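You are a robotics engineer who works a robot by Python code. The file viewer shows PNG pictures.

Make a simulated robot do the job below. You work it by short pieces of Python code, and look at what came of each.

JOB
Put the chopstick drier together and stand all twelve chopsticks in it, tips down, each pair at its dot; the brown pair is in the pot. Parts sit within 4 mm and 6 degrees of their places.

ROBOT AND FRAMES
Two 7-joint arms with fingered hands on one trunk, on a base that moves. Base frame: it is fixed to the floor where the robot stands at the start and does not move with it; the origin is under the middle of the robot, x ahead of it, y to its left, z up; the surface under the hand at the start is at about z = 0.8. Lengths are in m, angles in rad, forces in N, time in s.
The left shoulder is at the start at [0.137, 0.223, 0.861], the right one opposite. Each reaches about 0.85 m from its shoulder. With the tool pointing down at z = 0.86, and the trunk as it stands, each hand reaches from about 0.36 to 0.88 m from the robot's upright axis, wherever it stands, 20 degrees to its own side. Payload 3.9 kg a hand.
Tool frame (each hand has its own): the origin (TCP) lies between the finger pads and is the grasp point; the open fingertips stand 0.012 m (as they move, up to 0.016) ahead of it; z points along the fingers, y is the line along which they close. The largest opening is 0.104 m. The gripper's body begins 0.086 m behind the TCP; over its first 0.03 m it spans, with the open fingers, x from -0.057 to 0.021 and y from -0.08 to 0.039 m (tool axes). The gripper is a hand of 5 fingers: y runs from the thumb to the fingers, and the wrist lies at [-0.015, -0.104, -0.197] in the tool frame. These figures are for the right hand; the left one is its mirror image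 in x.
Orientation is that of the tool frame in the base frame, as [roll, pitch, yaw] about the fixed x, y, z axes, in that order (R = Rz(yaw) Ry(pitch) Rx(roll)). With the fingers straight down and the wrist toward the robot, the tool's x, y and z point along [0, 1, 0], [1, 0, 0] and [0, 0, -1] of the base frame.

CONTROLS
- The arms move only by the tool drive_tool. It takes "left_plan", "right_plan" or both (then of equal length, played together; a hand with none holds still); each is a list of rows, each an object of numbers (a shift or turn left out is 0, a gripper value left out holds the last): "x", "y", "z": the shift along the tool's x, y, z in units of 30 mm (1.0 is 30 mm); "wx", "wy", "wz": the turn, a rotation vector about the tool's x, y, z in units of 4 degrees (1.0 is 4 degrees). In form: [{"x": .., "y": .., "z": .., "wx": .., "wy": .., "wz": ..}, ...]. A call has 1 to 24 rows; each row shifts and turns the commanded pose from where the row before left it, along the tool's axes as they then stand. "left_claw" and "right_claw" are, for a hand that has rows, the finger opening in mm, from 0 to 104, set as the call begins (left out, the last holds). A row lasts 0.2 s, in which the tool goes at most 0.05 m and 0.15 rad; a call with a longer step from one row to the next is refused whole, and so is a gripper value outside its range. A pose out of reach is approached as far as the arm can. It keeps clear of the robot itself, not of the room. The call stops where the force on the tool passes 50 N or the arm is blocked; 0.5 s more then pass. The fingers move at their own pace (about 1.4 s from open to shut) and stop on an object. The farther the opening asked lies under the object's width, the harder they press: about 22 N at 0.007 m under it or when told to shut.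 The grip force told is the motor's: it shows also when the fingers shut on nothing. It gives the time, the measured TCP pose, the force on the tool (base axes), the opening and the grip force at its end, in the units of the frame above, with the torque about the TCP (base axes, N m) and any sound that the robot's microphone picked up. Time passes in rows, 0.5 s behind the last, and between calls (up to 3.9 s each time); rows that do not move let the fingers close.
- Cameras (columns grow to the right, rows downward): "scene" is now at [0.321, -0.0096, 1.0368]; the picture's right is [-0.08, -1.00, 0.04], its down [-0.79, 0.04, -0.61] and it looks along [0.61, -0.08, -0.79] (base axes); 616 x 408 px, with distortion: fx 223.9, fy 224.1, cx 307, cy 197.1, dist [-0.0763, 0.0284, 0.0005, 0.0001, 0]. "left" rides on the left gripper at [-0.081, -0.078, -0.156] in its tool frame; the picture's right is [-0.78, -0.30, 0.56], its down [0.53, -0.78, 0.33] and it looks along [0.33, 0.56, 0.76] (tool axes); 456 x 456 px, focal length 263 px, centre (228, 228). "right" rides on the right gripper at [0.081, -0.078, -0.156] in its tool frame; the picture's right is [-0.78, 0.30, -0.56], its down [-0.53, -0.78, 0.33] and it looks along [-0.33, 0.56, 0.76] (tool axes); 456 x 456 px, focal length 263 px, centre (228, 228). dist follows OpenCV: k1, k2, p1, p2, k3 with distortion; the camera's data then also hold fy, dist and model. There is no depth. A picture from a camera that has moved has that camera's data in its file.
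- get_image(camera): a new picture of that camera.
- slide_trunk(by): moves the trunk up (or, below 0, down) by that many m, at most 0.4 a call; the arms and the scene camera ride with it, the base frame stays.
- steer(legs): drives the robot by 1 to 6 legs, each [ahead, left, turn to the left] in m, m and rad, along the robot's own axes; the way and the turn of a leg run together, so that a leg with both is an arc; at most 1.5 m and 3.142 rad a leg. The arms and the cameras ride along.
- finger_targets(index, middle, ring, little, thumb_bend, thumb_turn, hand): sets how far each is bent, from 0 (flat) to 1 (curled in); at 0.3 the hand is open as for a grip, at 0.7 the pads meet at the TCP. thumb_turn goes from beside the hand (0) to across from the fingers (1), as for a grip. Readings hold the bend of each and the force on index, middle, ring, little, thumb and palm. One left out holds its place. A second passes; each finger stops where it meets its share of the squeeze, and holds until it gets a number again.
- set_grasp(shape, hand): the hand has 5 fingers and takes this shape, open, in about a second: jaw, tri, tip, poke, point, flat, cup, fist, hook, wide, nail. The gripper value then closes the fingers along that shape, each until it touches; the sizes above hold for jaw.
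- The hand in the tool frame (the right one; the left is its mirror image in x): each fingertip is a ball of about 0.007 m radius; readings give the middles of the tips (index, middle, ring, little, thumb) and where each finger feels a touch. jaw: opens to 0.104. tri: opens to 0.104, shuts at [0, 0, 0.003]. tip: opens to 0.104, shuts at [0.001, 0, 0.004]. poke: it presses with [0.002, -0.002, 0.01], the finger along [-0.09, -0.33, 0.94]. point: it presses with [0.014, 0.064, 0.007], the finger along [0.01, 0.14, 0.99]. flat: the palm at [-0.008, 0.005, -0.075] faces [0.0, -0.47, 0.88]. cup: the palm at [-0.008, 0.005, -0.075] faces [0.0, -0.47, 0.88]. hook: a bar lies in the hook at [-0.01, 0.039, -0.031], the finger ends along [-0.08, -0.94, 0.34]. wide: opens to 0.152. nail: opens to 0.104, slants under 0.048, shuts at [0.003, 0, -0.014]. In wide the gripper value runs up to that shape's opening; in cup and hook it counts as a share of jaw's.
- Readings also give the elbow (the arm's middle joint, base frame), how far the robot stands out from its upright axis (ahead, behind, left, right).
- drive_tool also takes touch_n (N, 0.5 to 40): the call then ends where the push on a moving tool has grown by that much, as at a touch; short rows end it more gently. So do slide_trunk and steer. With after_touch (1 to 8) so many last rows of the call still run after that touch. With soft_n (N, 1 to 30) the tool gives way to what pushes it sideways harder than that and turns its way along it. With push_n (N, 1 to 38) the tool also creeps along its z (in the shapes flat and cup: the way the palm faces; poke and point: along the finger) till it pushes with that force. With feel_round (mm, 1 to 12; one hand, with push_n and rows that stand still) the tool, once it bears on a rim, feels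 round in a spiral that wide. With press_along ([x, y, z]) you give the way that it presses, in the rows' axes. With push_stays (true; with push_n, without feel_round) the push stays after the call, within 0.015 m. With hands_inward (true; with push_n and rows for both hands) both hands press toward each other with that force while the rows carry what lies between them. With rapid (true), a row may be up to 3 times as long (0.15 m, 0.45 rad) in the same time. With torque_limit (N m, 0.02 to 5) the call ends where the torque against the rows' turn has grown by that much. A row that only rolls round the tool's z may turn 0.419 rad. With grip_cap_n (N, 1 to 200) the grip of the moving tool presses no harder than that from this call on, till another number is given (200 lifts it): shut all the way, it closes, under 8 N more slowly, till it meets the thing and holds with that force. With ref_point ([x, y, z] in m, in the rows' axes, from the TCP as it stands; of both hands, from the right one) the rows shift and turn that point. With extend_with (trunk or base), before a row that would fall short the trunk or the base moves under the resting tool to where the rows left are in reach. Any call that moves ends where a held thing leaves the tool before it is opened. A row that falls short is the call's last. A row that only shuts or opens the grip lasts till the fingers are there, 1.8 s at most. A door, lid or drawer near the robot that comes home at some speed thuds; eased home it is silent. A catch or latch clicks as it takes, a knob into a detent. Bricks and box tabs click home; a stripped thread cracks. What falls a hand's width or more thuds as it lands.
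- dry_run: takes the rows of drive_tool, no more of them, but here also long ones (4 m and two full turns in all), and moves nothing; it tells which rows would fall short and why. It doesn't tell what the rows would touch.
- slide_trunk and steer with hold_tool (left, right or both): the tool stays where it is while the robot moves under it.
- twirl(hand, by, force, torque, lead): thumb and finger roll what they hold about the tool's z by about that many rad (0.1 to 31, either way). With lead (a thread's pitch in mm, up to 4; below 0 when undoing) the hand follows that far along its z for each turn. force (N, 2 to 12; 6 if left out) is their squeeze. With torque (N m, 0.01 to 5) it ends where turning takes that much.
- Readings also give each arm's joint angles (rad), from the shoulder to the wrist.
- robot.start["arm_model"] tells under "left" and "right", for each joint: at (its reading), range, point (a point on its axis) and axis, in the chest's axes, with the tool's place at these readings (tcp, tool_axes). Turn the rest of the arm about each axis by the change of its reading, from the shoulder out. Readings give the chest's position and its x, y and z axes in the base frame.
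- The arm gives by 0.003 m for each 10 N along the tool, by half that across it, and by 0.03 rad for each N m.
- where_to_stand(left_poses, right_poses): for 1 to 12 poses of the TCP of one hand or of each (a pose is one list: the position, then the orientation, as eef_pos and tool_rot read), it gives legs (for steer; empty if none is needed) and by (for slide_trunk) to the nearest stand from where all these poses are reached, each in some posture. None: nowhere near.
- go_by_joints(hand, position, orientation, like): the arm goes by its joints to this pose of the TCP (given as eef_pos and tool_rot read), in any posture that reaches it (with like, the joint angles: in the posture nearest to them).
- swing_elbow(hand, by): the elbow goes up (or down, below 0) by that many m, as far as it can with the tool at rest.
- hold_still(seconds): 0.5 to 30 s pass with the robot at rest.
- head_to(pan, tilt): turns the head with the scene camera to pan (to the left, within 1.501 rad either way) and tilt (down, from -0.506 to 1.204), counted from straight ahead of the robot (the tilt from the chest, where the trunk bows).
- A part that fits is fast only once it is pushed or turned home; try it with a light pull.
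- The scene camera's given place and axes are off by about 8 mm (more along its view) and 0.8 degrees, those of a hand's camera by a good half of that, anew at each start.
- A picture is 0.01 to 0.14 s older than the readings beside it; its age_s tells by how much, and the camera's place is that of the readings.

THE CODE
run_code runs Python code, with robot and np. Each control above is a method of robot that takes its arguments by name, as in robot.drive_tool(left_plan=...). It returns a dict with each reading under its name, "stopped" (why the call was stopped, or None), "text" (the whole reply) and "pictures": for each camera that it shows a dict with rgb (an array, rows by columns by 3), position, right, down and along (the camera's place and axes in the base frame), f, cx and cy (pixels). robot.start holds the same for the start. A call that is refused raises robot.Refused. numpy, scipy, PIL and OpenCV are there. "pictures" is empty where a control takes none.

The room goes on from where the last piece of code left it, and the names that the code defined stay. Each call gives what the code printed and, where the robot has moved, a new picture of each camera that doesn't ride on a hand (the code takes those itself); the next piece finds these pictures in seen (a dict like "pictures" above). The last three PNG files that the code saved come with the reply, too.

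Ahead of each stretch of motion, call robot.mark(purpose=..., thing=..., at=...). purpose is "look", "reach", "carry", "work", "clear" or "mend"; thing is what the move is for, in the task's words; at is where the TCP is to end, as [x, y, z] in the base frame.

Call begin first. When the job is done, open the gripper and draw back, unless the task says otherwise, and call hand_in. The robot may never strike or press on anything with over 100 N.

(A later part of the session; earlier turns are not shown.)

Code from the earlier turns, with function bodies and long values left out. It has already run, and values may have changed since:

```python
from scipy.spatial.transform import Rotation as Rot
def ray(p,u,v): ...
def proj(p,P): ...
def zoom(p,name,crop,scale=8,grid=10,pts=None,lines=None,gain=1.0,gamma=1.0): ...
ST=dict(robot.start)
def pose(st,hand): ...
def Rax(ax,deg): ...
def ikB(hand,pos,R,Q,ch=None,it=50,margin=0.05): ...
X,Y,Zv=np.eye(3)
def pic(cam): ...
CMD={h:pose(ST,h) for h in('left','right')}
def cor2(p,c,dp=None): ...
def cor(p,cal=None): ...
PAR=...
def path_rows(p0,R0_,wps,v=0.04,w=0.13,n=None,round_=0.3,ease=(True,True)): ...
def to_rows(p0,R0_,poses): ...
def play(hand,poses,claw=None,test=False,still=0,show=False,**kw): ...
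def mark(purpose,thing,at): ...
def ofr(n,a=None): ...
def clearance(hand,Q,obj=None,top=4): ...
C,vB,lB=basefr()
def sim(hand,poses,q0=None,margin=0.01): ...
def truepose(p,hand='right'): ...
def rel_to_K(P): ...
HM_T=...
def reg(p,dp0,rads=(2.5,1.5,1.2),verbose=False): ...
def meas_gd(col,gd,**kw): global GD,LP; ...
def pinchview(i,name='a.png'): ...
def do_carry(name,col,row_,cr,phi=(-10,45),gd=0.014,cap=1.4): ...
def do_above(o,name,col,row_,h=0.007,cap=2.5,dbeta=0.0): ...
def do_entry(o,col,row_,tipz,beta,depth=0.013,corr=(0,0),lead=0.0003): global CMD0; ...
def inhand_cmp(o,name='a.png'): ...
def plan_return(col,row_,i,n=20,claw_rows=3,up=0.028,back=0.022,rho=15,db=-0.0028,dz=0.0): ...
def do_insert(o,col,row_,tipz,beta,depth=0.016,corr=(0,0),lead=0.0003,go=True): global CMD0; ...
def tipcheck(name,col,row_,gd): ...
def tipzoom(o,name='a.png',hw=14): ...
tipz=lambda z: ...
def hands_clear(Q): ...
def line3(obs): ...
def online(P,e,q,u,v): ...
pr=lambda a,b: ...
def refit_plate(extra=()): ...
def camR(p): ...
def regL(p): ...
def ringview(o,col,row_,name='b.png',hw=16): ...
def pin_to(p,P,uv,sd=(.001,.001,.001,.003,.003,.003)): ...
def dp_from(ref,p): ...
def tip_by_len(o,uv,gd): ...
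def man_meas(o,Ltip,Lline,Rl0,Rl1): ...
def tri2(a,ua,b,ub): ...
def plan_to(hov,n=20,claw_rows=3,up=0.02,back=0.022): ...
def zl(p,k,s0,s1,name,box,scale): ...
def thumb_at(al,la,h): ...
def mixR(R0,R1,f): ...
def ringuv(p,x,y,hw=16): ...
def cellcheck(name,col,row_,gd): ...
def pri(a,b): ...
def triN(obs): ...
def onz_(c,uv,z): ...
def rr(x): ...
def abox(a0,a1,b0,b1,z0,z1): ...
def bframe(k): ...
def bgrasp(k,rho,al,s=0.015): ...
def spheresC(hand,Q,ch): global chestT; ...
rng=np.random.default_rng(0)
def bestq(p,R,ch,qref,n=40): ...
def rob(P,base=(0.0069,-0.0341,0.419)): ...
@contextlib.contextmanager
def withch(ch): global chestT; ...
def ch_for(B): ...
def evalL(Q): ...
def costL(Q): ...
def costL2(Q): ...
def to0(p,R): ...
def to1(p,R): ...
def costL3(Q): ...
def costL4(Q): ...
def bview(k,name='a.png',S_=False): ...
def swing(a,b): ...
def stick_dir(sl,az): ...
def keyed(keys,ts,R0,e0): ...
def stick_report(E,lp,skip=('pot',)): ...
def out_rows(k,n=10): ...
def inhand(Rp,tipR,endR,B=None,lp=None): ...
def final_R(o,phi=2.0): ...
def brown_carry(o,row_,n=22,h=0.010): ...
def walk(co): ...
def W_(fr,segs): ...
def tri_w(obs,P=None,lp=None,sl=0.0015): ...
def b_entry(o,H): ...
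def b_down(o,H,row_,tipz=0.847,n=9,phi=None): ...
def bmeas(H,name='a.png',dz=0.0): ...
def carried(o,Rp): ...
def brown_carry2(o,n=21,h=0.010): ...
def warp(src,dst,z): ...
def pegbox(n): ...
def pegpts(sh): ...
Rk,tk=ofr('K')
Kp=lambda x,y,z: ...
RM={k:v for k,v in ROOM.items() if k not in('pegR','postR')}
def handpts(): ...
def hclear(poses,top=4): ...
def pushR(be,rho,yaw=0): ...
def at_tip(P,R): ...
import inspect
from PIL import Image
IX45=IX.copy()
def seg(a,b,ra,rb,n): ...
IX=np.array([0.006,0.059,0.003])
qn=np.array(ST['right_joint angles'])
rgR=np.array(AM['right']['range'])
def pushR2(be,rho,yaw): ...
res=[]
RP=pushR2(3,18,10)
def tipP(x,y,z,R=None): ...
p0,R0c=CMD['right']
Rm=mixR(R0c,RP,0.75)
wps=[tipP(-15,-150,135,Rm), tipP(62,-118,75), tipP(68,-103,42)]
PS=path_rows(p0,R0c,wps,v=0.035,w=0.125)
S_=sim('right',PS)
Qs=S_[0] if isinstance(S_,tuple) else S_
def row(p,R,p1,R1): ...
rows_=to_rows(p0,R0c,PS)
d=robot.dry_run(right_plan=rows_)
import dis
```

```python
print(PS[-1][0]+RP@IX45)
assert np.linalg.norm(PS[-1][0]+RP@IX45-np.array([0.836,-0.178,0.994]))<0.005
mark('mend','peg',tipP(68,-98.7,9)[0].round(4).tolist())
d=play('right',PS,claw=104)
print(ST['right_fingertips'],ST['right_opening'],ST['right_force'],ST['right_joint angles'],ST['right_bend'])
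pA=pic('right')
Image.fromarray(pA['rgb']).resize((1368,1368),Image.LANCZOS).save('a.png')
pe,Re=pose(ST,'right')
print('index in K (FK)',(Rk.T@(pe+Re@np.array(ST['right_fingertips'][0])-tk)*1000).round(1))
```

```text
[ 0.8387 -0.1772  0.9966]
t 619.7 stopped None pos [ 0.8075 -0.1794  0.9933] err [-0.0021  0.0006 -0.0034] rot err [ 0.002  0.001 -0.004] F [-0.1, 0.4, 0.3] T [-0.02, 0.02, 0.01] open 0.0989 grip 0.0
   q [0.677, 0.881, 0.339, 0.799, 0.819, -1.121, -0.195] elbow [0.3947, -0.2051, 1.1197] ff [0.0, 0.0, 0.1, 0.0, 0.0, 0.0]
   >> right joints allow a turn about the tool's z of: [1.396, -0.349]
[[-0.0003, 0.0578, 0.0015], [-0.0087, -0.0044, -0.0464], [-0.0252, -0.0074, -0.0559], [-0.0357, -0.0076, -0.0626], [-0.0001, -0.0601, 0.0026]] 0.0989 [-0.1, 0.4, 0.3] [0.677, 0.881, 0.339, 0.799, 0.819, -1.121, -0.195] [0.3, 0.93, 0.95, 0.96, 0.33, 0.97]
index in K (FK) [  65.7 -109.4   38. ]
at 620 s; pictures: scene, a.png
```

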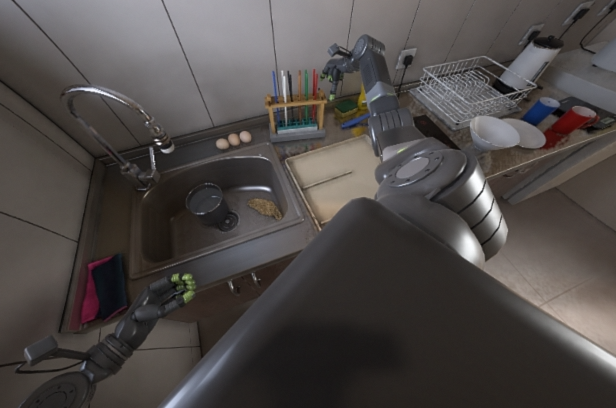

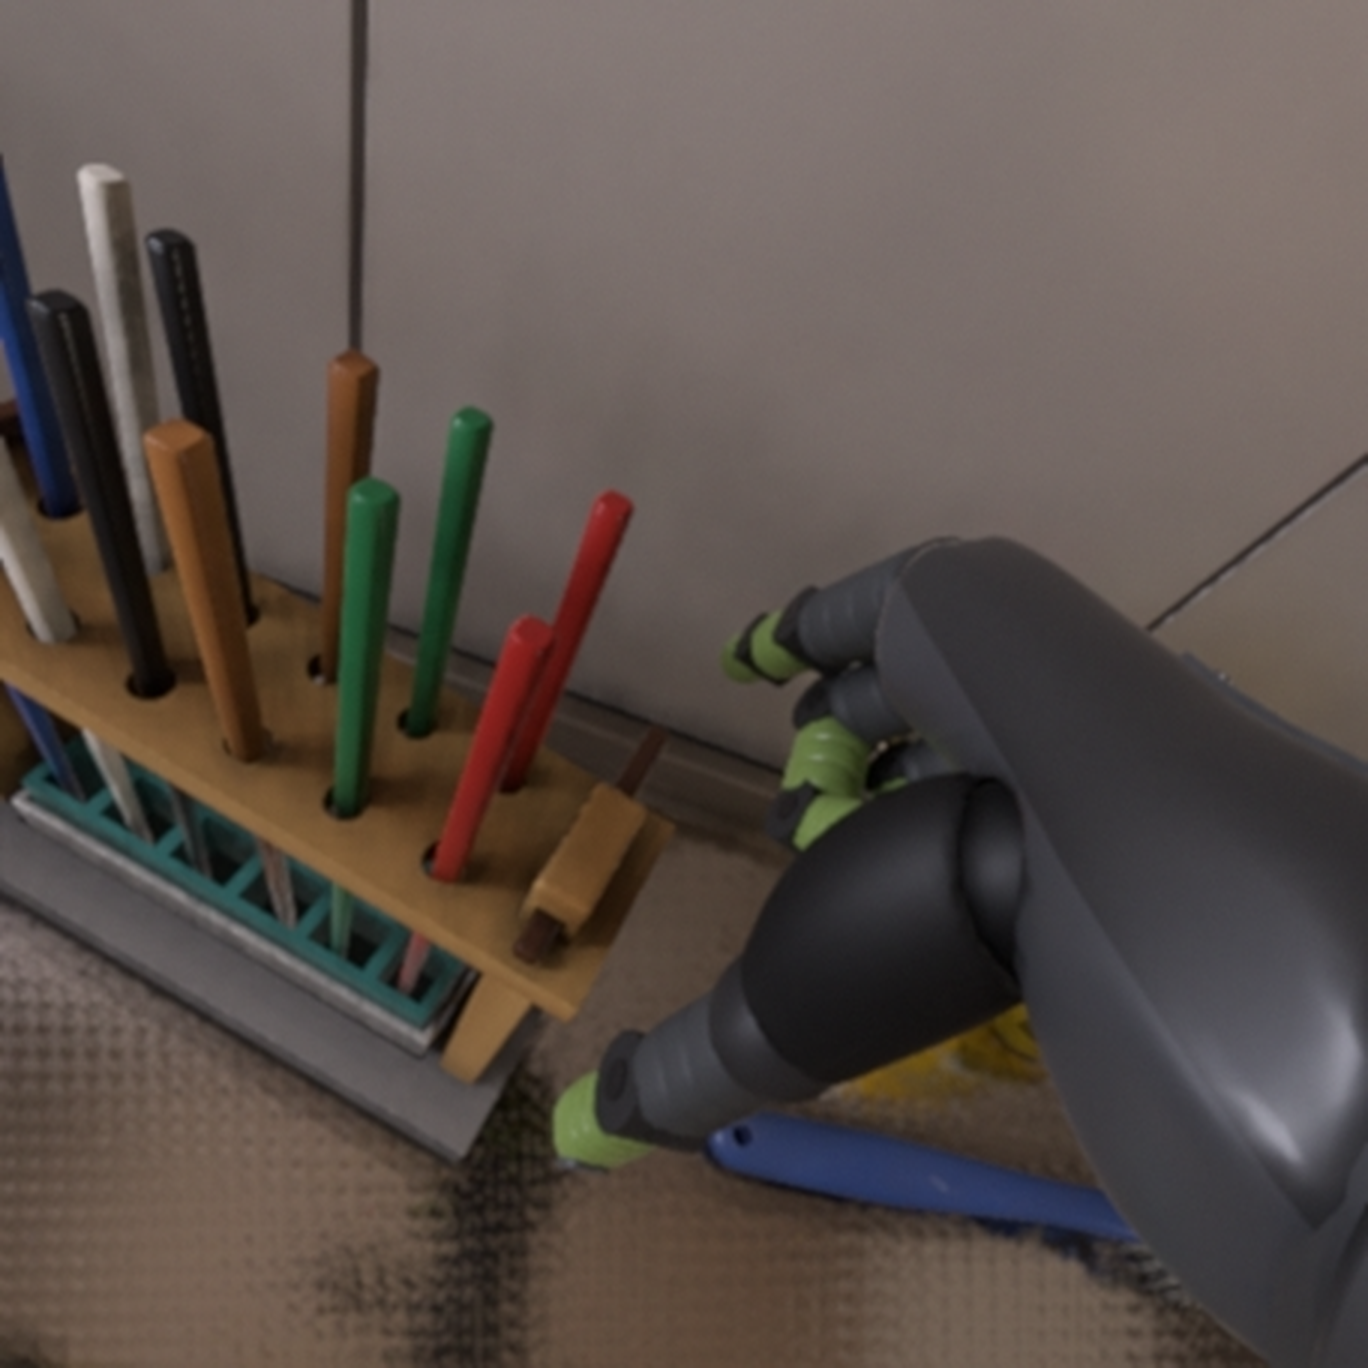

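```python
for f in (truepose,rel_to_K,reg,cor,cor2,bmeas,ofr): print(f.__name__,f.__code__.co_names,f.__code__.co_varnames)
print(type(HM_T),np.array(HM_T).shape if not isinstance(HM_T[0],list) else HM_T)
pc=cor(pA)
pc['masks']=[np.array([[235,205],[300,170],[456,170],[456,456],[380,400],[230,395],[180,390],[195,340],[250,290]])]
r=reg(pc,np.zeros(6),(3,2,1.2),verbose=True)
print(type(r),[type(x) for x in r] if isinstance(r,tuple) else '')
if isinstance(r,tuple):
    for x in r:
        print(list(x.keys()) if isinstance(x,dict) else x if np.size(x)<20 else np.shape(x))
```

```text
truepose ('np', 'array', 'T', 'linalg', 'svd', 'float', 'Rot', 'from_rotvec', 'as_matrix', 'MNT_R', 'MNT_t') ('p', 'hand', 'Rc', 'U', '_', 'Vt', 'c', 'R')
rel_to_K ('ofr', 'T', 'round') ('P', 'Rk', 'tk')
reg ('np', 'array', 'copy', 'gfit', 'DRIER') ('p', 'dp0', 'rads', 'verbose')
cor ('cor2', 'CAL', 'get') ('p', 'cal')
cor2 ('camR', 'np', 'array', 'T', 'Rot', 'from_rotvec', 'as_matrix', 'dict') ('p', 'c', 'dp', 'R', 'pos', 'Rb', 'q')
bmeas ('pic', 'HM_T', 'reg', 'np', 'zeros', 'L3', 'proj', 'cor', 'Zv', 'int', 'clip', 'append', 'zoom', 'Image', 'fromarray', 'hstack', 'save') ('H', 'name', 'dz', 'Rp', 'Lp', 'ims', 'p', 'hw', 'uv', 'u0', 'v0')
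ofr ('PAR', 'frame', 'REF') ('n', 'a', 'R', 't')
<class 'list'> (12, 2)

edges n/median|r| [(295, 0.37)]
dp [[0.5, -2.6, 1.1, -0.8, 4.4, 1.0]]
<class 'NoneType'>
at 620 s; pictures: none, as the robot has not moved
```

```python
HM_W=np.array([[235,205],[300,170],[456,170],[456,456],[380,400],[230,395],[180,390],[195,340],[250,290]])
pA['masks']=[HM_W]
reg(pA,np.zeros(6),(3,2,1.2),verbose=True)
print({k:v for k,v in pA.items() if k not in('rgb','masks','st') and np.size(v)<10 and not isinstance(v,dict)})
pcA=cor(pA)
tp=truepose(pcA); print(tp)
ft=np.array(ST['right_fingertips'])
for i in (0,4): print('tip',i,'true K',(Rk.T@(tp[0]+tp[1]@ft[i]-tk)*1000).round(1),'FK',(Rk.T@(pe+Re@ft[i]-tk)*1000).round(1))
P_=pegpts(-0.0105); print(np.array(P_).shape); print(((np.array(P_).reshape(-1,3)-tk)@Rk*1000).round(1))
zoom(pcA,'a.png',(150,190,270,340),scale=9,pts=list(np.array(P_).reshape(-1,3))+[tp[0]+tp[1]@ft[0]],gamma=0.7)
```

```text
edges n/median|r| [(405, 0.34)]
dp [[-1.4, 1.0, -1.1, -1.4, -7.1, -1.0]]
{'position': array([ 0.7106, -0.1564,  1.1591]), 'right': array([ 0.3255, -0.8864,  0.3292]), 'down': array([-0.6962, -0.4603, -0.5509]), 'along': array([ 0.6398, -0.0499, -0.7669]), 'f': 263.2, 'cx': 228.0, 'cy': 228.0, 'age_s': 0.042, 'cam': 'right', 'dp': array([-0.0014,  0.001 , -0.0011, -0.0014, -0.0071, -0.001 ])}
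(array([ 0.8108, -0.1768,  0.9917]), array([[-0.0967,  0.9914,  0.0886],
       [ 0.9515,  0.0659,  0.3005],
       [ 0.2921,  0.1134, -0.9496]]))
tip 0 true K [  68.7 -106.5   37. ] FK [  65.7 -109.4   38. ]
tip 4 true K [ -47.2 -123.1   23.2] FK [ -50.4 -125.9   25.6]
(8, 3)
[[  50.7  -95.4   13.6]
 [  50.9 -101.4   13.7]
 [  50.8  -95.5    7.6]
 [  50.9 -101.5    7.7]
 [ -23.5  -97.2   12.8]
 [ -23.4 -103.2   12.9]
 [ -23.5  -97.3    6.8]
 [ -23.3 -103.3    6.9]]
at 620 s; pictures: a.png
```

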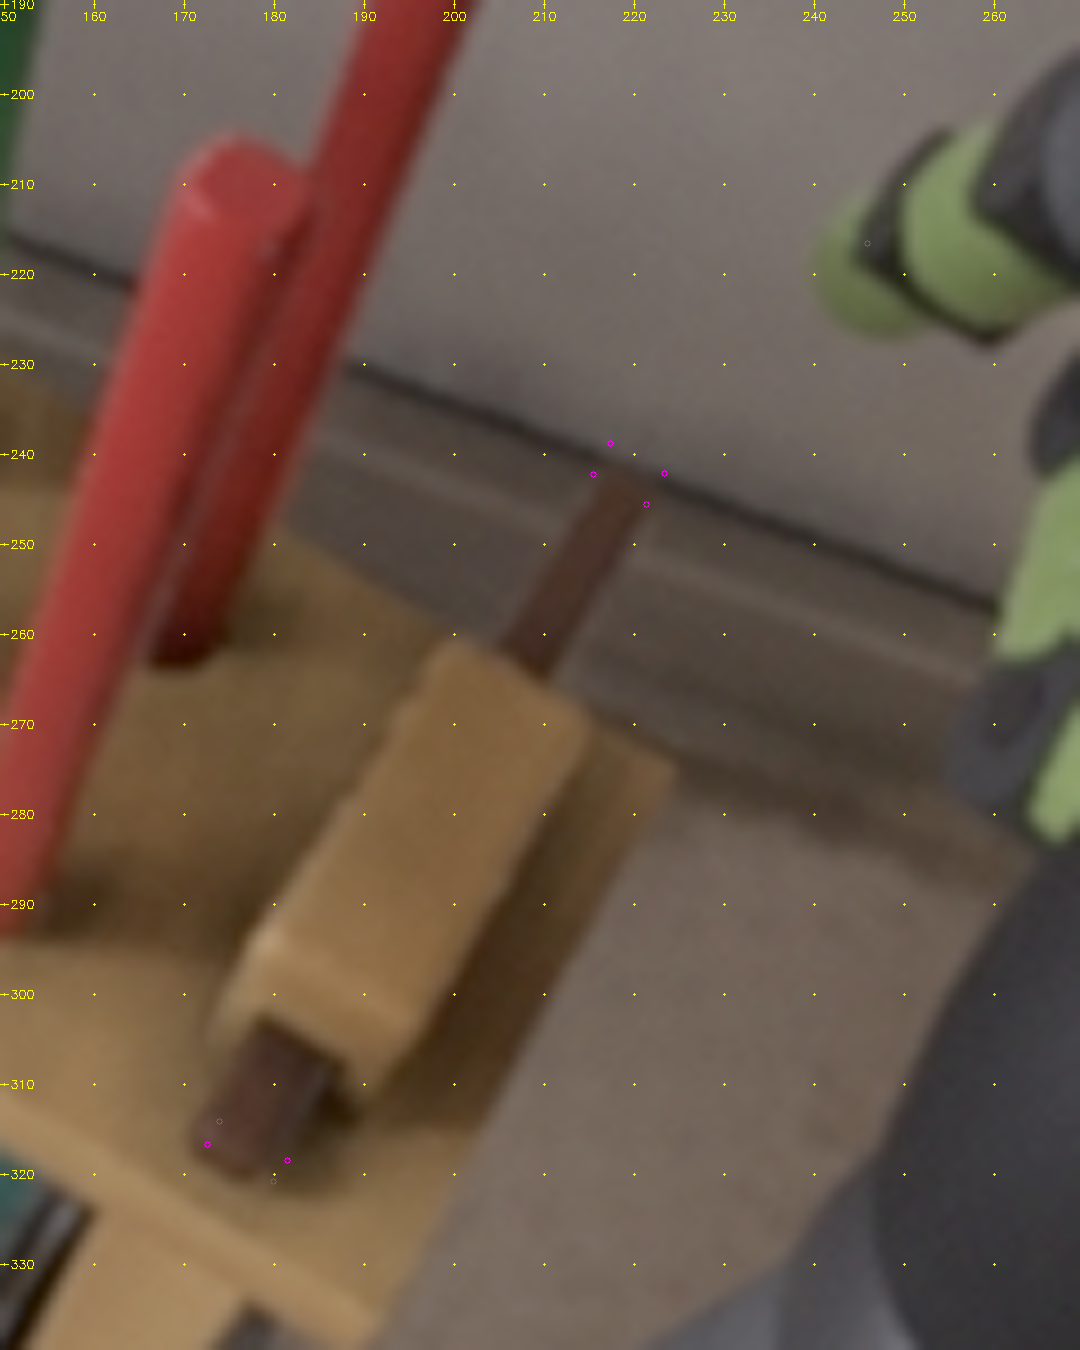

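```python
def tipK(p):
    t=truepose(cor(p)); return Rk.T@(t[0]+t[1]@np.array(ST['right_fingertips'][0])-tk)*1000
cur=tipK(pA); p0,R0c=CMD['right']
def sh(dk): return (p0+Rk@np.array(dk)/1000,R0c)
wps=[sh(np.array([66.5,-99.5,19])-cur), sh(np.array([63.5,-98.5,9.5])-cur)]
PS=path_rows(p0,R0c,wps,v=0.008,w=0.1)
print(len(PS),[hclear([x],top=1) for x in PS])
d=play('right',PS,touch_n=3.0)
pB=pic('right'); pB['masks']=[HM_W]; reg(pB,pA['dp'].copy(),(3,2,1.2),verbose=True)
print('tip K',tipK(pB).round(1),ST['right_finger forces'])
t=truepose(cor(pB))
zoom(cor(pB),'a.png',(160,180,290,330),scale=9,pts=list(pegpts(-0.0105))+[t[0]+t[1]@np.array(ST['right_fingertips'][0])],gamma=0.7)
```

```text
6 [[(0.019, 'plate', 'thumb')], [(0.016, 'plate', 'thumb')], [(0.013, 'plate', 'thumb')], [(0.012, 'plate', 'thumb')], [(0.013, 'tenonR', 'palm')], [(0.012, 'tenonR', 'palm')]]
t 621.7 stopped None pos [ 0.8026 -0.1711  0.967 ] err [-0.0026  0.0005 -0.0022] rot err [ 0.002  0.001 -0.004] F [-0.1, 0.0, 0.1] T [0.0, -0.01, 0.0] open 0.0989 grip 0.1
   q [0.623, 0.848, 0.356, 0.812, 0.822, -1.075, -0.199] elbow [0.3889, -0.2008, 1.1018] ff [0.1, 0.1, 0.0, 0.0, 0.0, 0.1]
   >> right joints allow a turn about the tool's z of: [1.396, -0.349]

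edges n/median|r| [(449, 0.33)]
dp [[0.1, 0.1, -1.2, -2.3, -3.7, -0.3]]
tip K [ 64.7 -99.9   9.1] [0.1, 0.1, 0.0, 0.0, 0.0, 0.1]
at 622 s; pictures: scene, a.png
```

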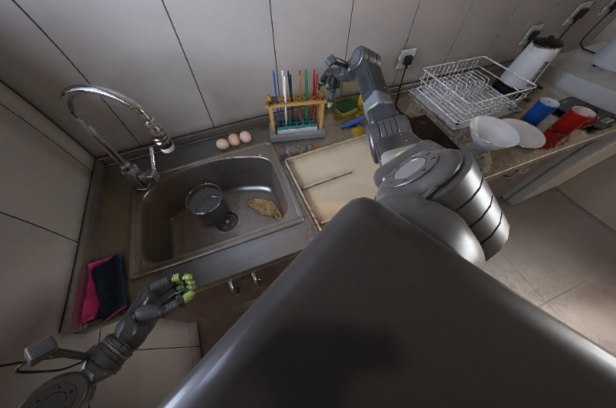

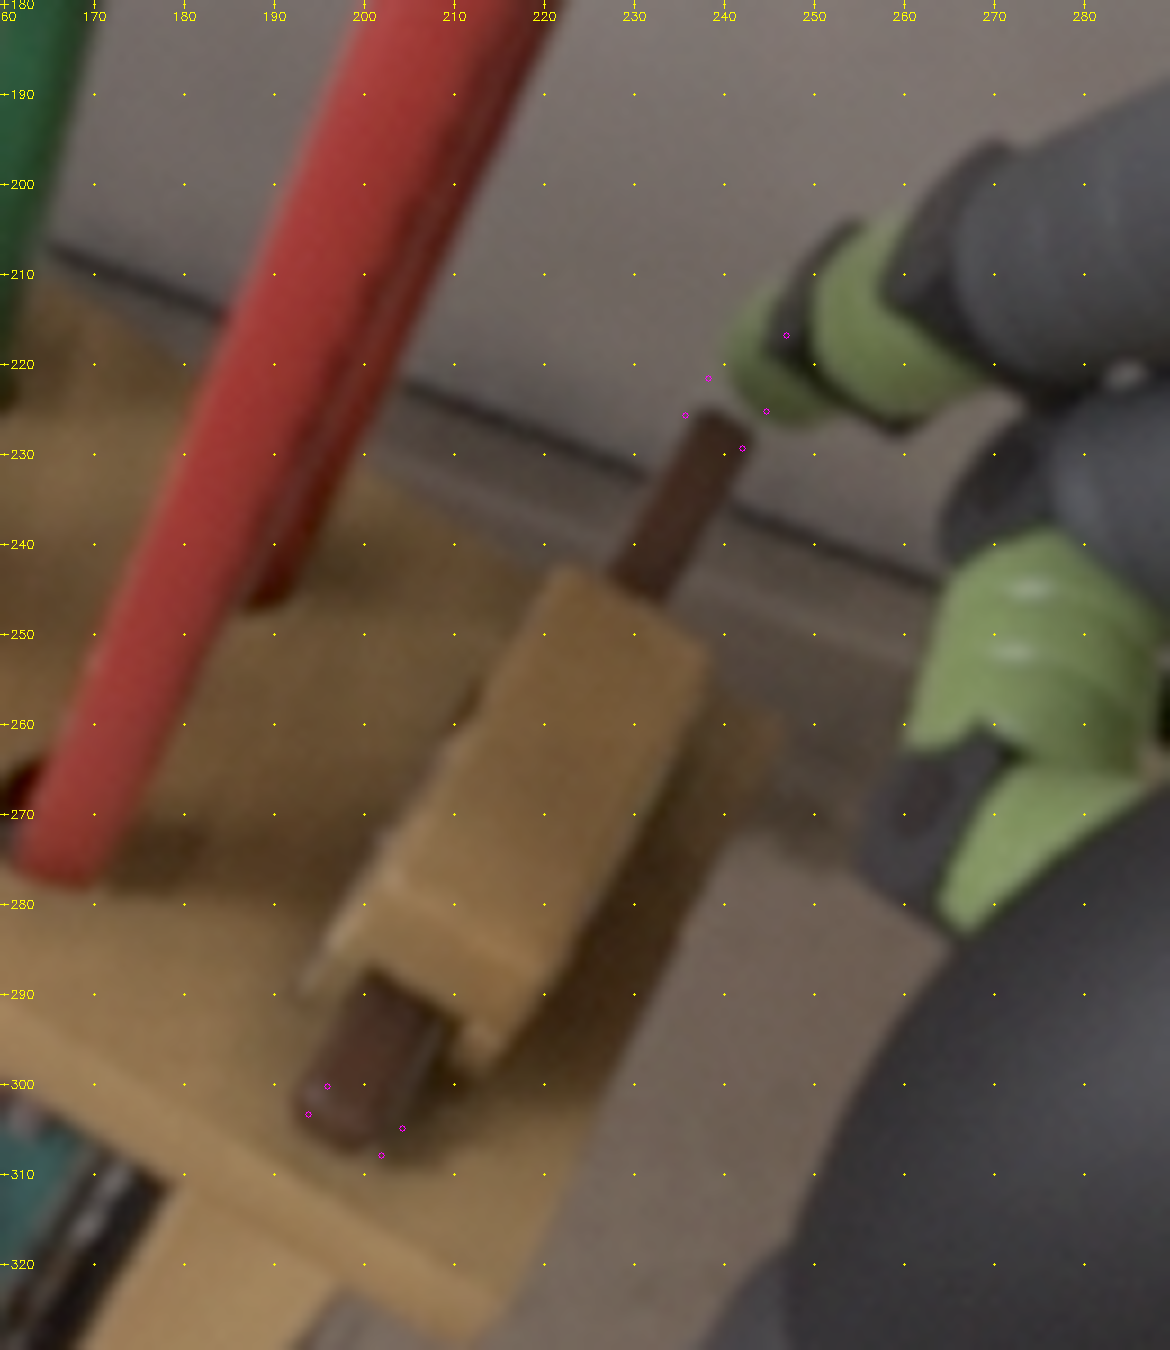

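```python
cur=tipK(pB); p0,R0c=CMD['right']
wps=[sh(np.array([59.5,-98.0,9.6])-cur), sh(np.array([48.5,-98.2,9.6])-cur)]
PS=path_rows(p0,R0c,wps,v=0.004,w=0.1)
print(len(PS))
mark('mend','peg',PS[-1][0].round(4).tolist())
d=play('right',PS,touch_n=3.0)
pC=pic('right'); pC['masks']=[HM_W]; reg(pC,pB['dp'].copy(),(3,2,1.2),verbose=True)
print('tip K',tipK(pC).round(1),ST['right_finger forces'],ST['right_fingertips'][0])
t=truepose(cor(pC))
zoom(cor(pC),'a.png',(170,180,300,330),scale=9,pts=list(pegpts(0.0))+[t[0]+t[1]@np.array(ST['right_fingertips'][0])],gamma=0.7)
```

```text
7
t 623.3 stopped None pos [ 0.7866 -0.1697  0.967 ] err [-0.0026 -0.0012 -0.0027] rot err [ 0.002  0.001 -0.004] F [-0.3, 0.4, -0.2] T [-0.01, 0.01, 0.03] open 0.0989 grip 0.0
   q [0.515, 0.836, 0.403, 0.946, 0.826, -1.107, -0.133] elbow [0.3699, -0.2106, 1.0885] ff [0.1, 0.0, 0.0, 0.0, 0.0, 0.1]
   >> right joints allow a turn about the tool's z of: [1.571, -0.524]

edges n/median|r| [(497, 0.34)]
dp [[-1.1, 0.3, -1.4, -1.7, -3.1, 1.8]]
tip K [ 47.4 -97.4   8.9] [0.1, 0.0, 0.0, 0.0, 0.0, 0.1] [-0.0003, 0.0578, 0.0015]
at 623 s; pictures: scene, a.png
```

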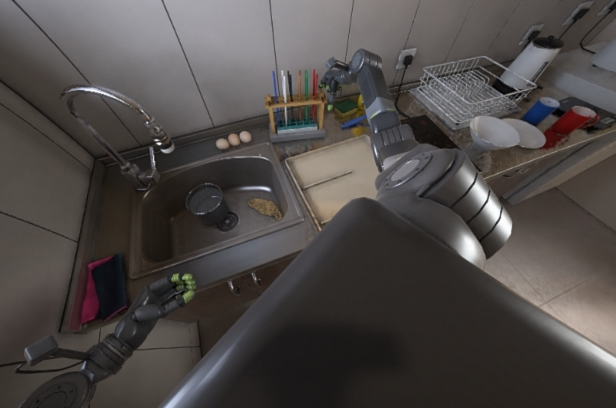

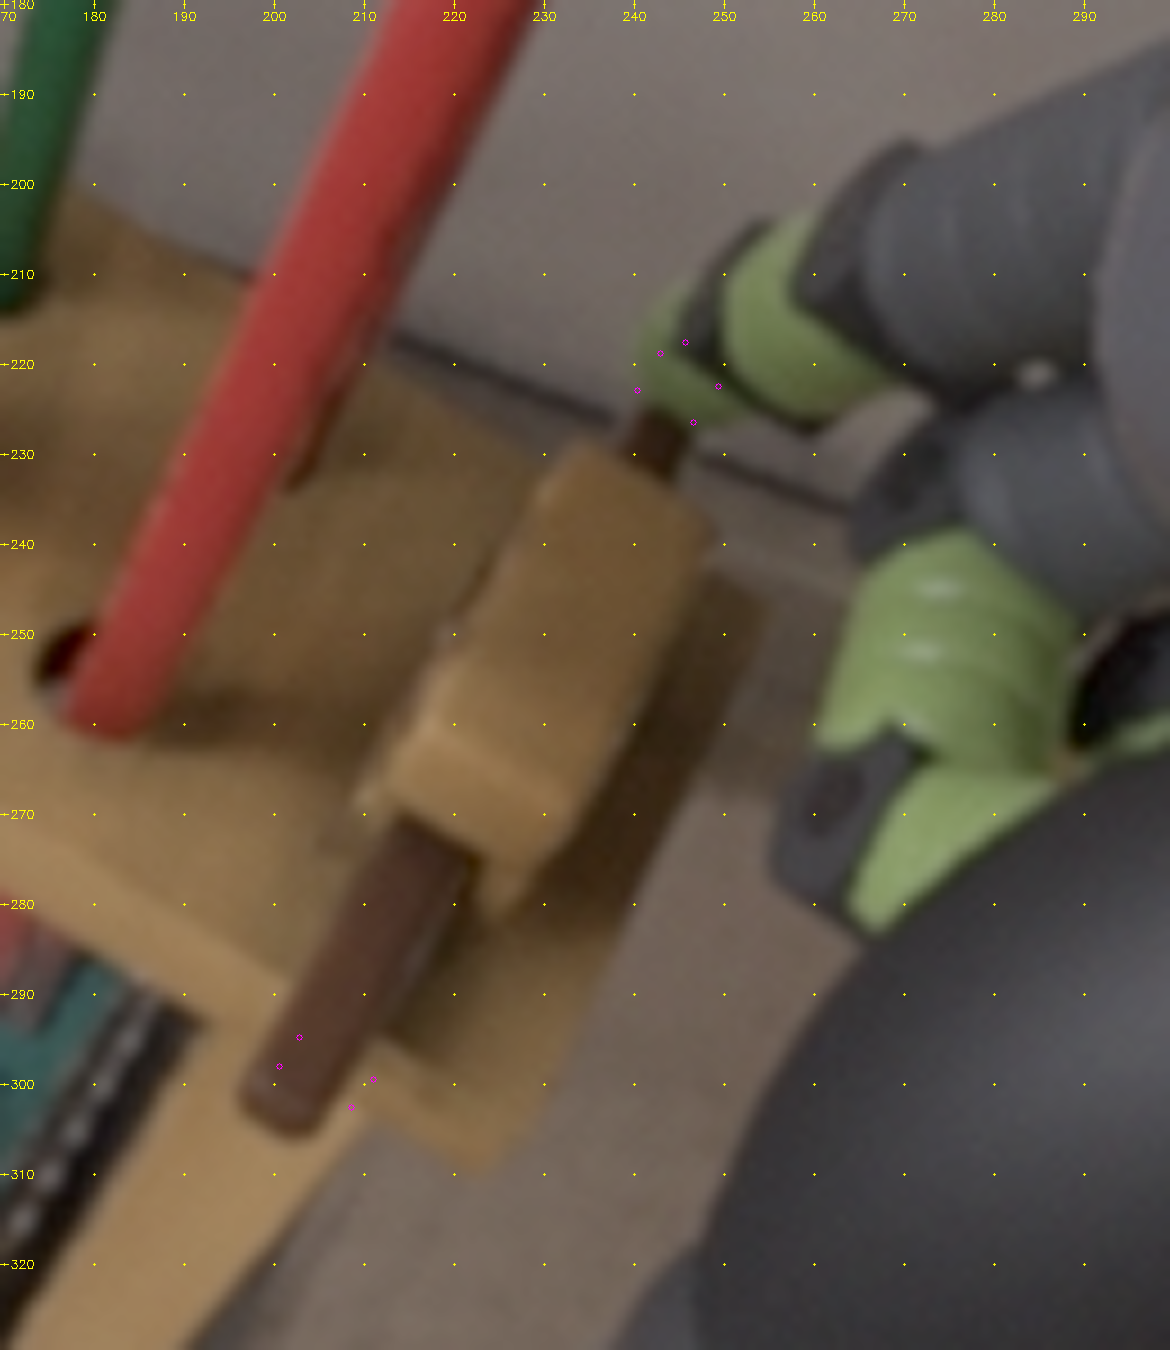

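```python
from scipy.ndimage import map_coordinates
def prof(p,x0,x1,y,z,dy=(-1.2,0,1.2)):
    pc=cor(p); xs=np.arange(x0,x1,0.1); out=[]
    for d_ in dy:
        uv=np.array([np.ravel(proj(pc,Kp(x,y+d_,z)))[:2] for x in xs])
        out.append(np.stack([map_coordinates(p['rgb'][...,c].astype(float),[uv[:,1],uv[:,0]],order=1) for c in range(3)],1))
    return xs,np.mean(out,0)
def edge(xs,I,ch=1):
    a=I[:15,ch].mean(); b=I[-15:,ch].mean(); m=(a+b)/2
    i=np.where(np.diff(np.sign(I[:,ch]-m))!=0)[0]
    return xs[i].round(2),round(a),round(b)
def backp(p,u,v,z):
    pc=cor(p); r_=ray(pc,u,v); 
    dvec=np.ravel(r_[1] if isinstance(r_,tuple) else r_); o=np.array(pc['position'])
    oK=Rk.T@(o-tk)*1000; dK=Rk.T@dvec
    return (oK+dK*(z-oK[2])/dK[2]).round(1)
print('cam K',[(Rk.T@(np.array(cor(p)['position'])-tk)*1000).round(0) for p in (pA,pB,pC)])
print('pB back top',backp(pB,240.7,226,13.3),'front bottom',backp(pB,196,306,7.3))
print('pC front bottom',backp(pC,199.5,304.5,7.3))
print('pB back',edge(*prof(pB,42,51,-98.5,13.3)))
print('pA front',edge(*prof(pA,-29,-20,-99.7,7.3)),'pB front',edge(*prof(pB,-28,-20,-99.7,7.3)),'pC front',edge(*prof(pC,-42,-32,-99.7,7.3)))
# tenon / plate reference edges in the same pictures
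for nm,p in (('A',pA),('B',pB),('C',pC)):
    print(nm,'tenon back top',edge(*prof(p,11,20,-99,26,dy=(-0.8,0,0.8))),'plate front bottom',edge(*prof(p,-36,-27,-112,-6.5),ch=2))
print(PAR)
lines=[]
zoom(cor(pC),'a.png',(180,255,250,325),scale=16,pts=list(pegpts(0.0025))+[Kp(-16,-99.3+s*7.5,z) for s in(-1,1) for z in (6.5,26)]+[Kp(-27.7,-116,z) for z in(-6.5,6.5)],gamma=0.7)
```

```text
cam K [array([-87., -98., 197.]), array([-91., -91., 170.]), array([-108.,  -89.,  170.])]
pB back top [ 48.3 -99.   13.3] front bottom [-24.4 -99.3   7.3]
pC front bottom [-38.4 -98.9   7.3]
pB back (array([48.4]), 20, 60)
pA front (array([-25.4]), 93, 28) pB front (array([-25.2]), 72, 27) pC front (array([-38.8]), 99, 30)
A tenon back top (array([16.3]), 63, 21) plate front bottom (array([-29.8, -28.8, -28.2]), 53, 56)
B tenon back top (array([16.3]), 53, 17) plate front bottom (array([-28.3]), 59, 56)
C tenon back top (array([16.1]), 50, 12) plate front bottom (array([-28.5]), 61, 53)
{'bx': np.float64(0.809229650894048), 'by': np.float64(-0.060966268303397894), 'bz': np.float64(0.8275439601591215), 'byaw': np.float64(-0.08059000171587596), 'bL': np.float64(0.23242331611647668), 'bW': np.float64(0.09672315860169921), 'bH': np.float64(0.029418807574226647), 'rL': np.float64(0.17197447989414694), 'rW': np.float64(0.05887429758386294), 'rD': np.float64(0.007639929962657903), 'so': np.float64(0.09919166291928508), 'sw': np.float64(0.014506848989870515), 'sl': np.float64(0.04007196116627586), 'tx': np.float64(0.8097999816463828), 'ty': np.float64(-0.061060150499779), 'tz': np.float64(0.8425650850139009), 'tyaw': np.float64(-0.07207932562517358), 'tL': np.float64(0.16962594732127698), 'tW': np.float64(0.05665155028555114), 'tH': np.float64(0.023830989851859656), 'tT': np.float64(0.003687004711024943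), 'gx': np.float64(0.80932428681315), 'gy': np.float64(-0.061314473353292064), 'gz': np.float64(0.8553604282203937), 'gyaw': np.float64(-0.07516818382354812), 'gL': np.float64(0.1614238001326938), 'gW': np.float64(0.04869250195777798), 'gH': np.float64(0.030963271825955898), 'troll': 0, 'tpitch': 0, 'groll': np.float64(-0.000158371110367003), 'gpitch': np.float64(0.0025081396923780246), 'gP': np.float64(0.028048650622127753), 'gT': np.float64(0.005892604635499432), 'gO': np.float64(0.004325924067604307), 'otx': np.float64(0.6190911686285979), 'oty': np.float64(-0.07630553622878204), 'otz': np.float64(0.8277167568131786), 'otyaw': np.float64(0.14243887884730186), 'pW': np.float64(0.054565494338723784), 'pT': np.float64(0.014441493779298074), 'pH': np.float64(0.1244367332352802), 'plW': np.float64(0.0386502558345566), 'plH': np.float64(0.017615699770026184), 'puW': np.float64(0.03142951779551827), 'puH': np.float64(0.03231598002719487), 'phz': np.float64(0.016871773268221476), 'phH': np.float64(0.008564226150100081), 'phW': np.float64(0.0077389490616706705), 'kL': np.float64(0.23206296857382952), 'kW': np.float64(0.05538022135934299), 'kT': np.float64(0.012463498751542129), 'kmo': np.float64(0.09926286087401195), 'kmW': np.float64(0.03209944348887303), 'kmT': np.float64(0.014773205606028265), 'kr': np.float64(0.005074905697148003), 'kP': np.float64(0.028140560856169686), 'kR': np.float64(0.027842438978192285), 'P1x': np.float64(0.8012433184055906), 'P1y': np.float64(-0.15984514914613862), 'P1z': np.float64(0.8287695054199444), 'P1yaw': 0.0, 'P1roll': 0.0, 'P1pitch': 0.0, 'P2x': np.float64(0.8172059454358265), 'P2y': np.float64(0.0378929501612185), 'P2z': np.float64(0.8294803501266977), 'P2yaw': 0.0, 'P2roll': 0.0, 'P2pitch': 0.0, 'Kx': np.float64(0.8084913026977697), 'Ky':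 np.float64(-0.061029256403073925), 'Kz': np.float64(0.9597899738049528), 'Kyaw': np.float64(0.00022207968013472618), 'Kroll': np.float64(0.0032181236292204447), 'Kpitch': np.float64(-0.0046400128930941704), 'qL': np.float64(0.07430936416066153), 'qW0': 0.006, 'qW1': 0.006, 'qH0': 0.006, 'qH1': 0.006, 'Q1x': np.float64(0.8172515002753862), 'Q1y': np.float64(0.03762464651935489), 'Q1z': np.float64(0.9698787524164775), 'Q1yaw': 0.0, 'Q1roll': 0.0, 'Q1pitch': 0.0, 'Q2x': np.float64(0.8036407607204135), 'Q2y': np.float64(-0.16059709075923198), 'Q2z': np.float64(0.969575205423021), 'Q2yaw': np.float64(0.02151312516032519), 'Q2roll': np.float64(-0.00936946087507129), 'Q2pitch': np.float64(-0.01033143294842422)}
at 623 s; pictures: a.png
```

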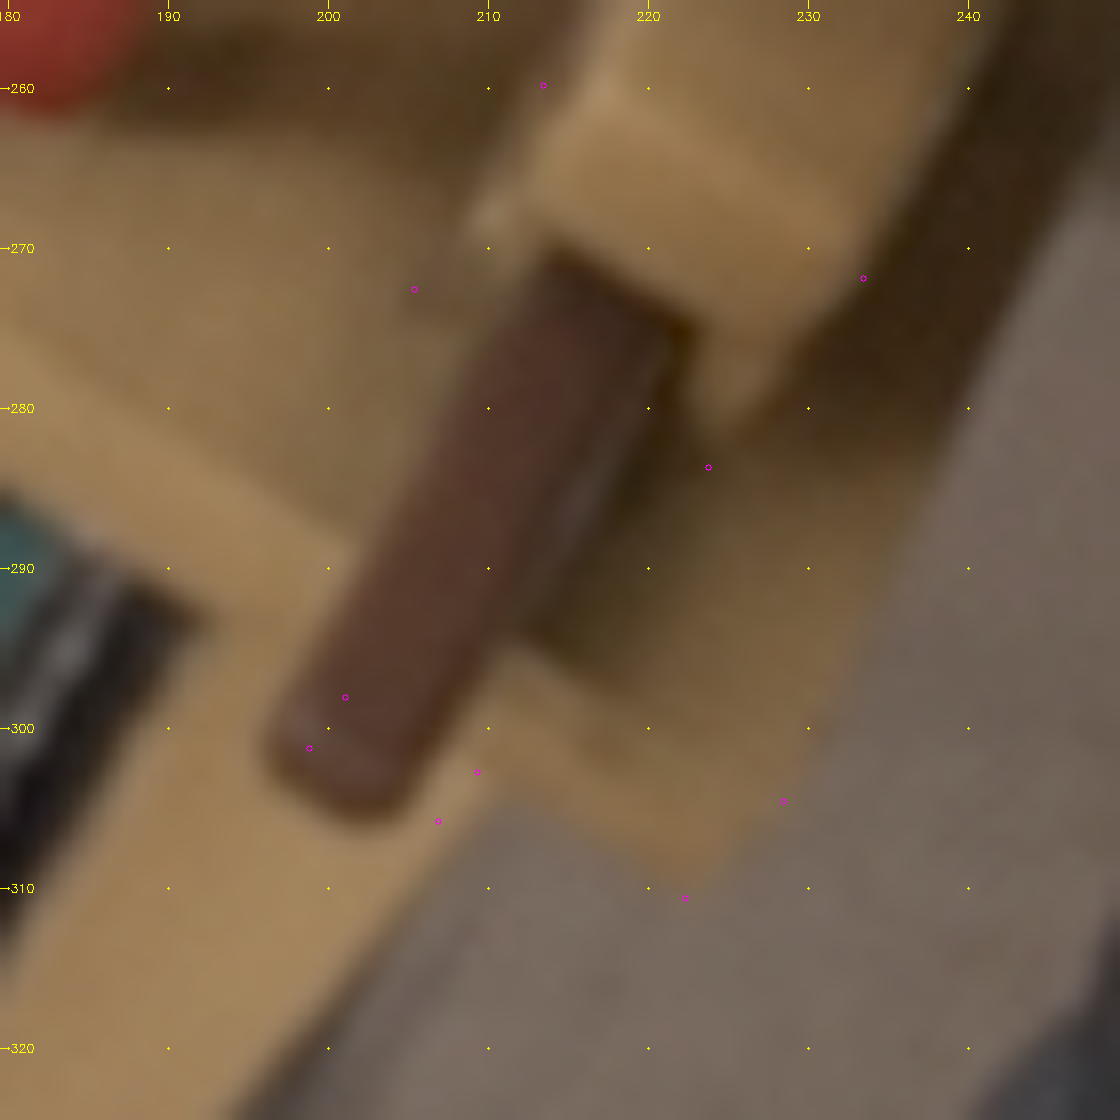

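```python
p0,R0c=CMD['right']
PS=path_rows(p0,R0c,[sh([7,0,2]),sh([14,0,10])],v=0.008,w=0.1)
print(len(PS),[hclear([x],top=1) for x in PS])
mark('clear','peg',PS[-1][0].round(4).tolist())
d=play('right',PS)
pD=pic('right'); pD['masks']=[HM_W]; reg(pD,pC['dp'].copy(),(3,2,1.2),verbose=True)
print('tip K',tipK(pD).round(1),'cam',(Rk.T@(np.array(cor(pD)['position'])-tk)*1000).round(0))
for zt,zb in ((13.3,7.3),(12.3,6.3)):
    print(zt,'back',edge(*prof(pD,30,40,-99,zt)),'front',edge(*prof(pD,-42,-32,-99.2,zb)))
print('tenon back top',edge(*prof(pD,11,20,-99,26,dy=(-0.8,0,0.8))),'plate front bottom',edge(*prof(pD,-36,-27,-112,-6.23),ch=2))
zoom(cor(pD),'a.png',(160,200,270,330),scale=10,pts=list(pegpts(0.0025)),gamma=0.7)
```

```text
5 [[(0.01, 'tenonR', 'palm')], [(0.011, 'tenonR', 'palm')], [(0.015, 'tenonR', 'palm')], [(0.017, 'tenonR', 'palm')], [(0.017, 'plate', 'thumb')]]
t 624.7 stopped None pos [ 0.801  -0.1699  0.9781] err [-0.0021 -0.0002 -0.0016] rot err [ 0.002  0.003 -0.004] F [-0.4, 0.2, -0.6] T [-0.01, 0.0, -0.03] open 0.0989 grip 0.1
   q [0.616, 0.853, 0.354, 0.852, 0.817, -1.1, -0.168] elbow [0.3857, -0.2022, 1.1067] ff [0.1, 0.0, 0.0, 0.0, 0.0, 0.0]
   >> right joints allow a turn about the tool's z of: [1.396, -0.349]

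edges n/median|r| [(439, 0.31)]
dp [[-1.3, 0.1, -0.8, -0.9, -3.4, 2.3]]
tip K [ 61.5 -97.2  19.7] cam [-93. -89. 180.]
13.3 back (array([34.6]), 17, 32) front (array([-39.]), 90, 27)
12.3 back (array([35.5]), 17, 33) front (array([-38.7]), 90, 27)
tenon back top (array([16.]), 48, 16) plate front bottom (array([-28.3]), 55, 48)
at 625 s; pictures: scene, a.png
```

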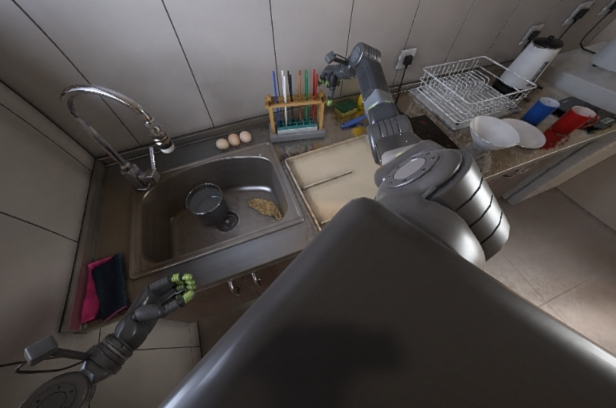

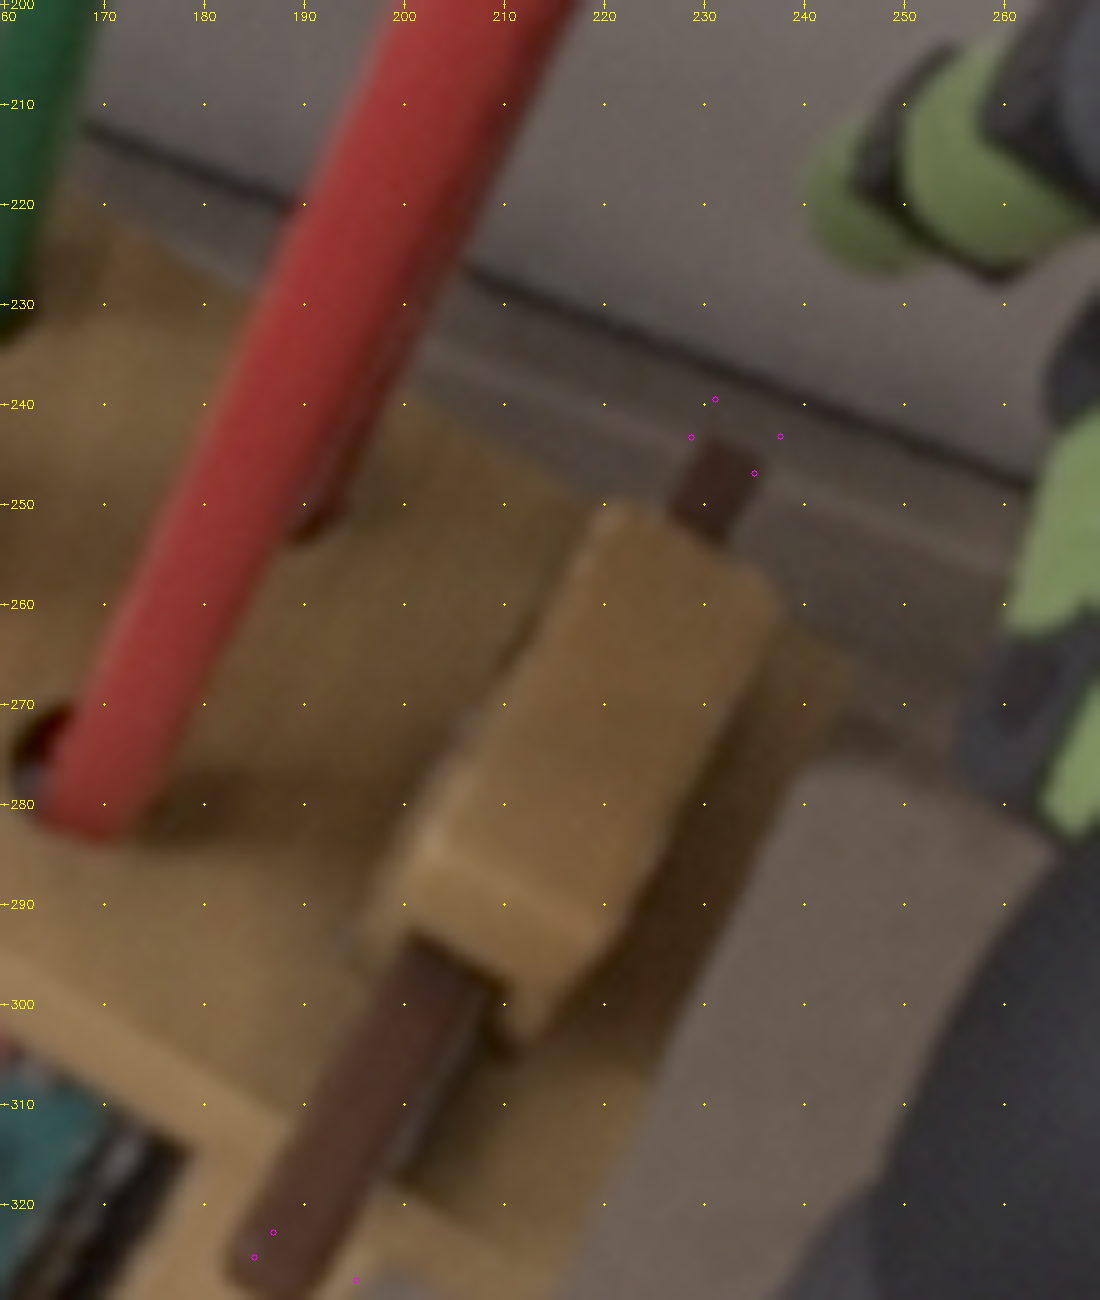

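```python
def tipsK(p,i):
    t=truepose(cor(p)); return Rk.T@(t[0]+t[1]@np.array(ST['right_fingertips'][i])-tk)*1000
th=tipsK(pD,4); print('thumb K',th.round(1))
print('tenon front top',backp(pD,210,287.3,26),'back top',backp(pD,229,253.5,26))
t=truepose(cor(pD)); T4=t[0]+t[1]@np.array(ST['right_fingertips'][4])
circ=[T4+Rk@np.array([np.cos(a),np.sin(a),0])*0.007 for a in np.linspace(0,2*np.pi,12,endpoint=False)]
zoom(cor(pD),'a.png',(160,300,270,410),scale=11,pts=[T4]+circ+[Kp(-38.8,-99,9.3)],gamma=0.7)
p0,R0c=CMD['right']
RM['pegR']=(Rk.copy(),Kp(-1.8,-99,9.5),np.array([0.0371,0.003,0.003]))
for x in (-56,-50,-44):
    print(x,hclear([sh(np.array([x,-99,10])-th)],top=6))
```

```text
thumb K [ -54.4 -114.4    6.6]
tenon front top [-14.3 -98.7  26. ] back top [ 16.  -98.9  26. ]
-56 [(0.006, 'pegR', 'thumb'), (0.01, 's5b', 'palm'), (0.013, 'tenonR', 'palm'), (0.014, 's5f', 'palm'), (0.019, 'plate', 'thumb'), (0.024, 'postR', 'thumb')]
-50 [(0.001, 'pegR', 'thumb'), (0.01, 's5b', 'palm'), (0.013, 'tenonR', 'palm'), (0.014, 'plate', 'thumb'), (0.016, 's5f', 'palm'), (0.019, 'postR', 'thumb')]
-44 [(-0.005, 'pegR', 'thumb'), (0.008, 'plate', 'thumb'), (0.012, 's5b', 'palm'), (0.013, 'tenonR', 'palm'), (0.015, 'postR', 'thumb'), (0.017, 's5f', 'palm')]
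at 625 s; pictures: a.png
```

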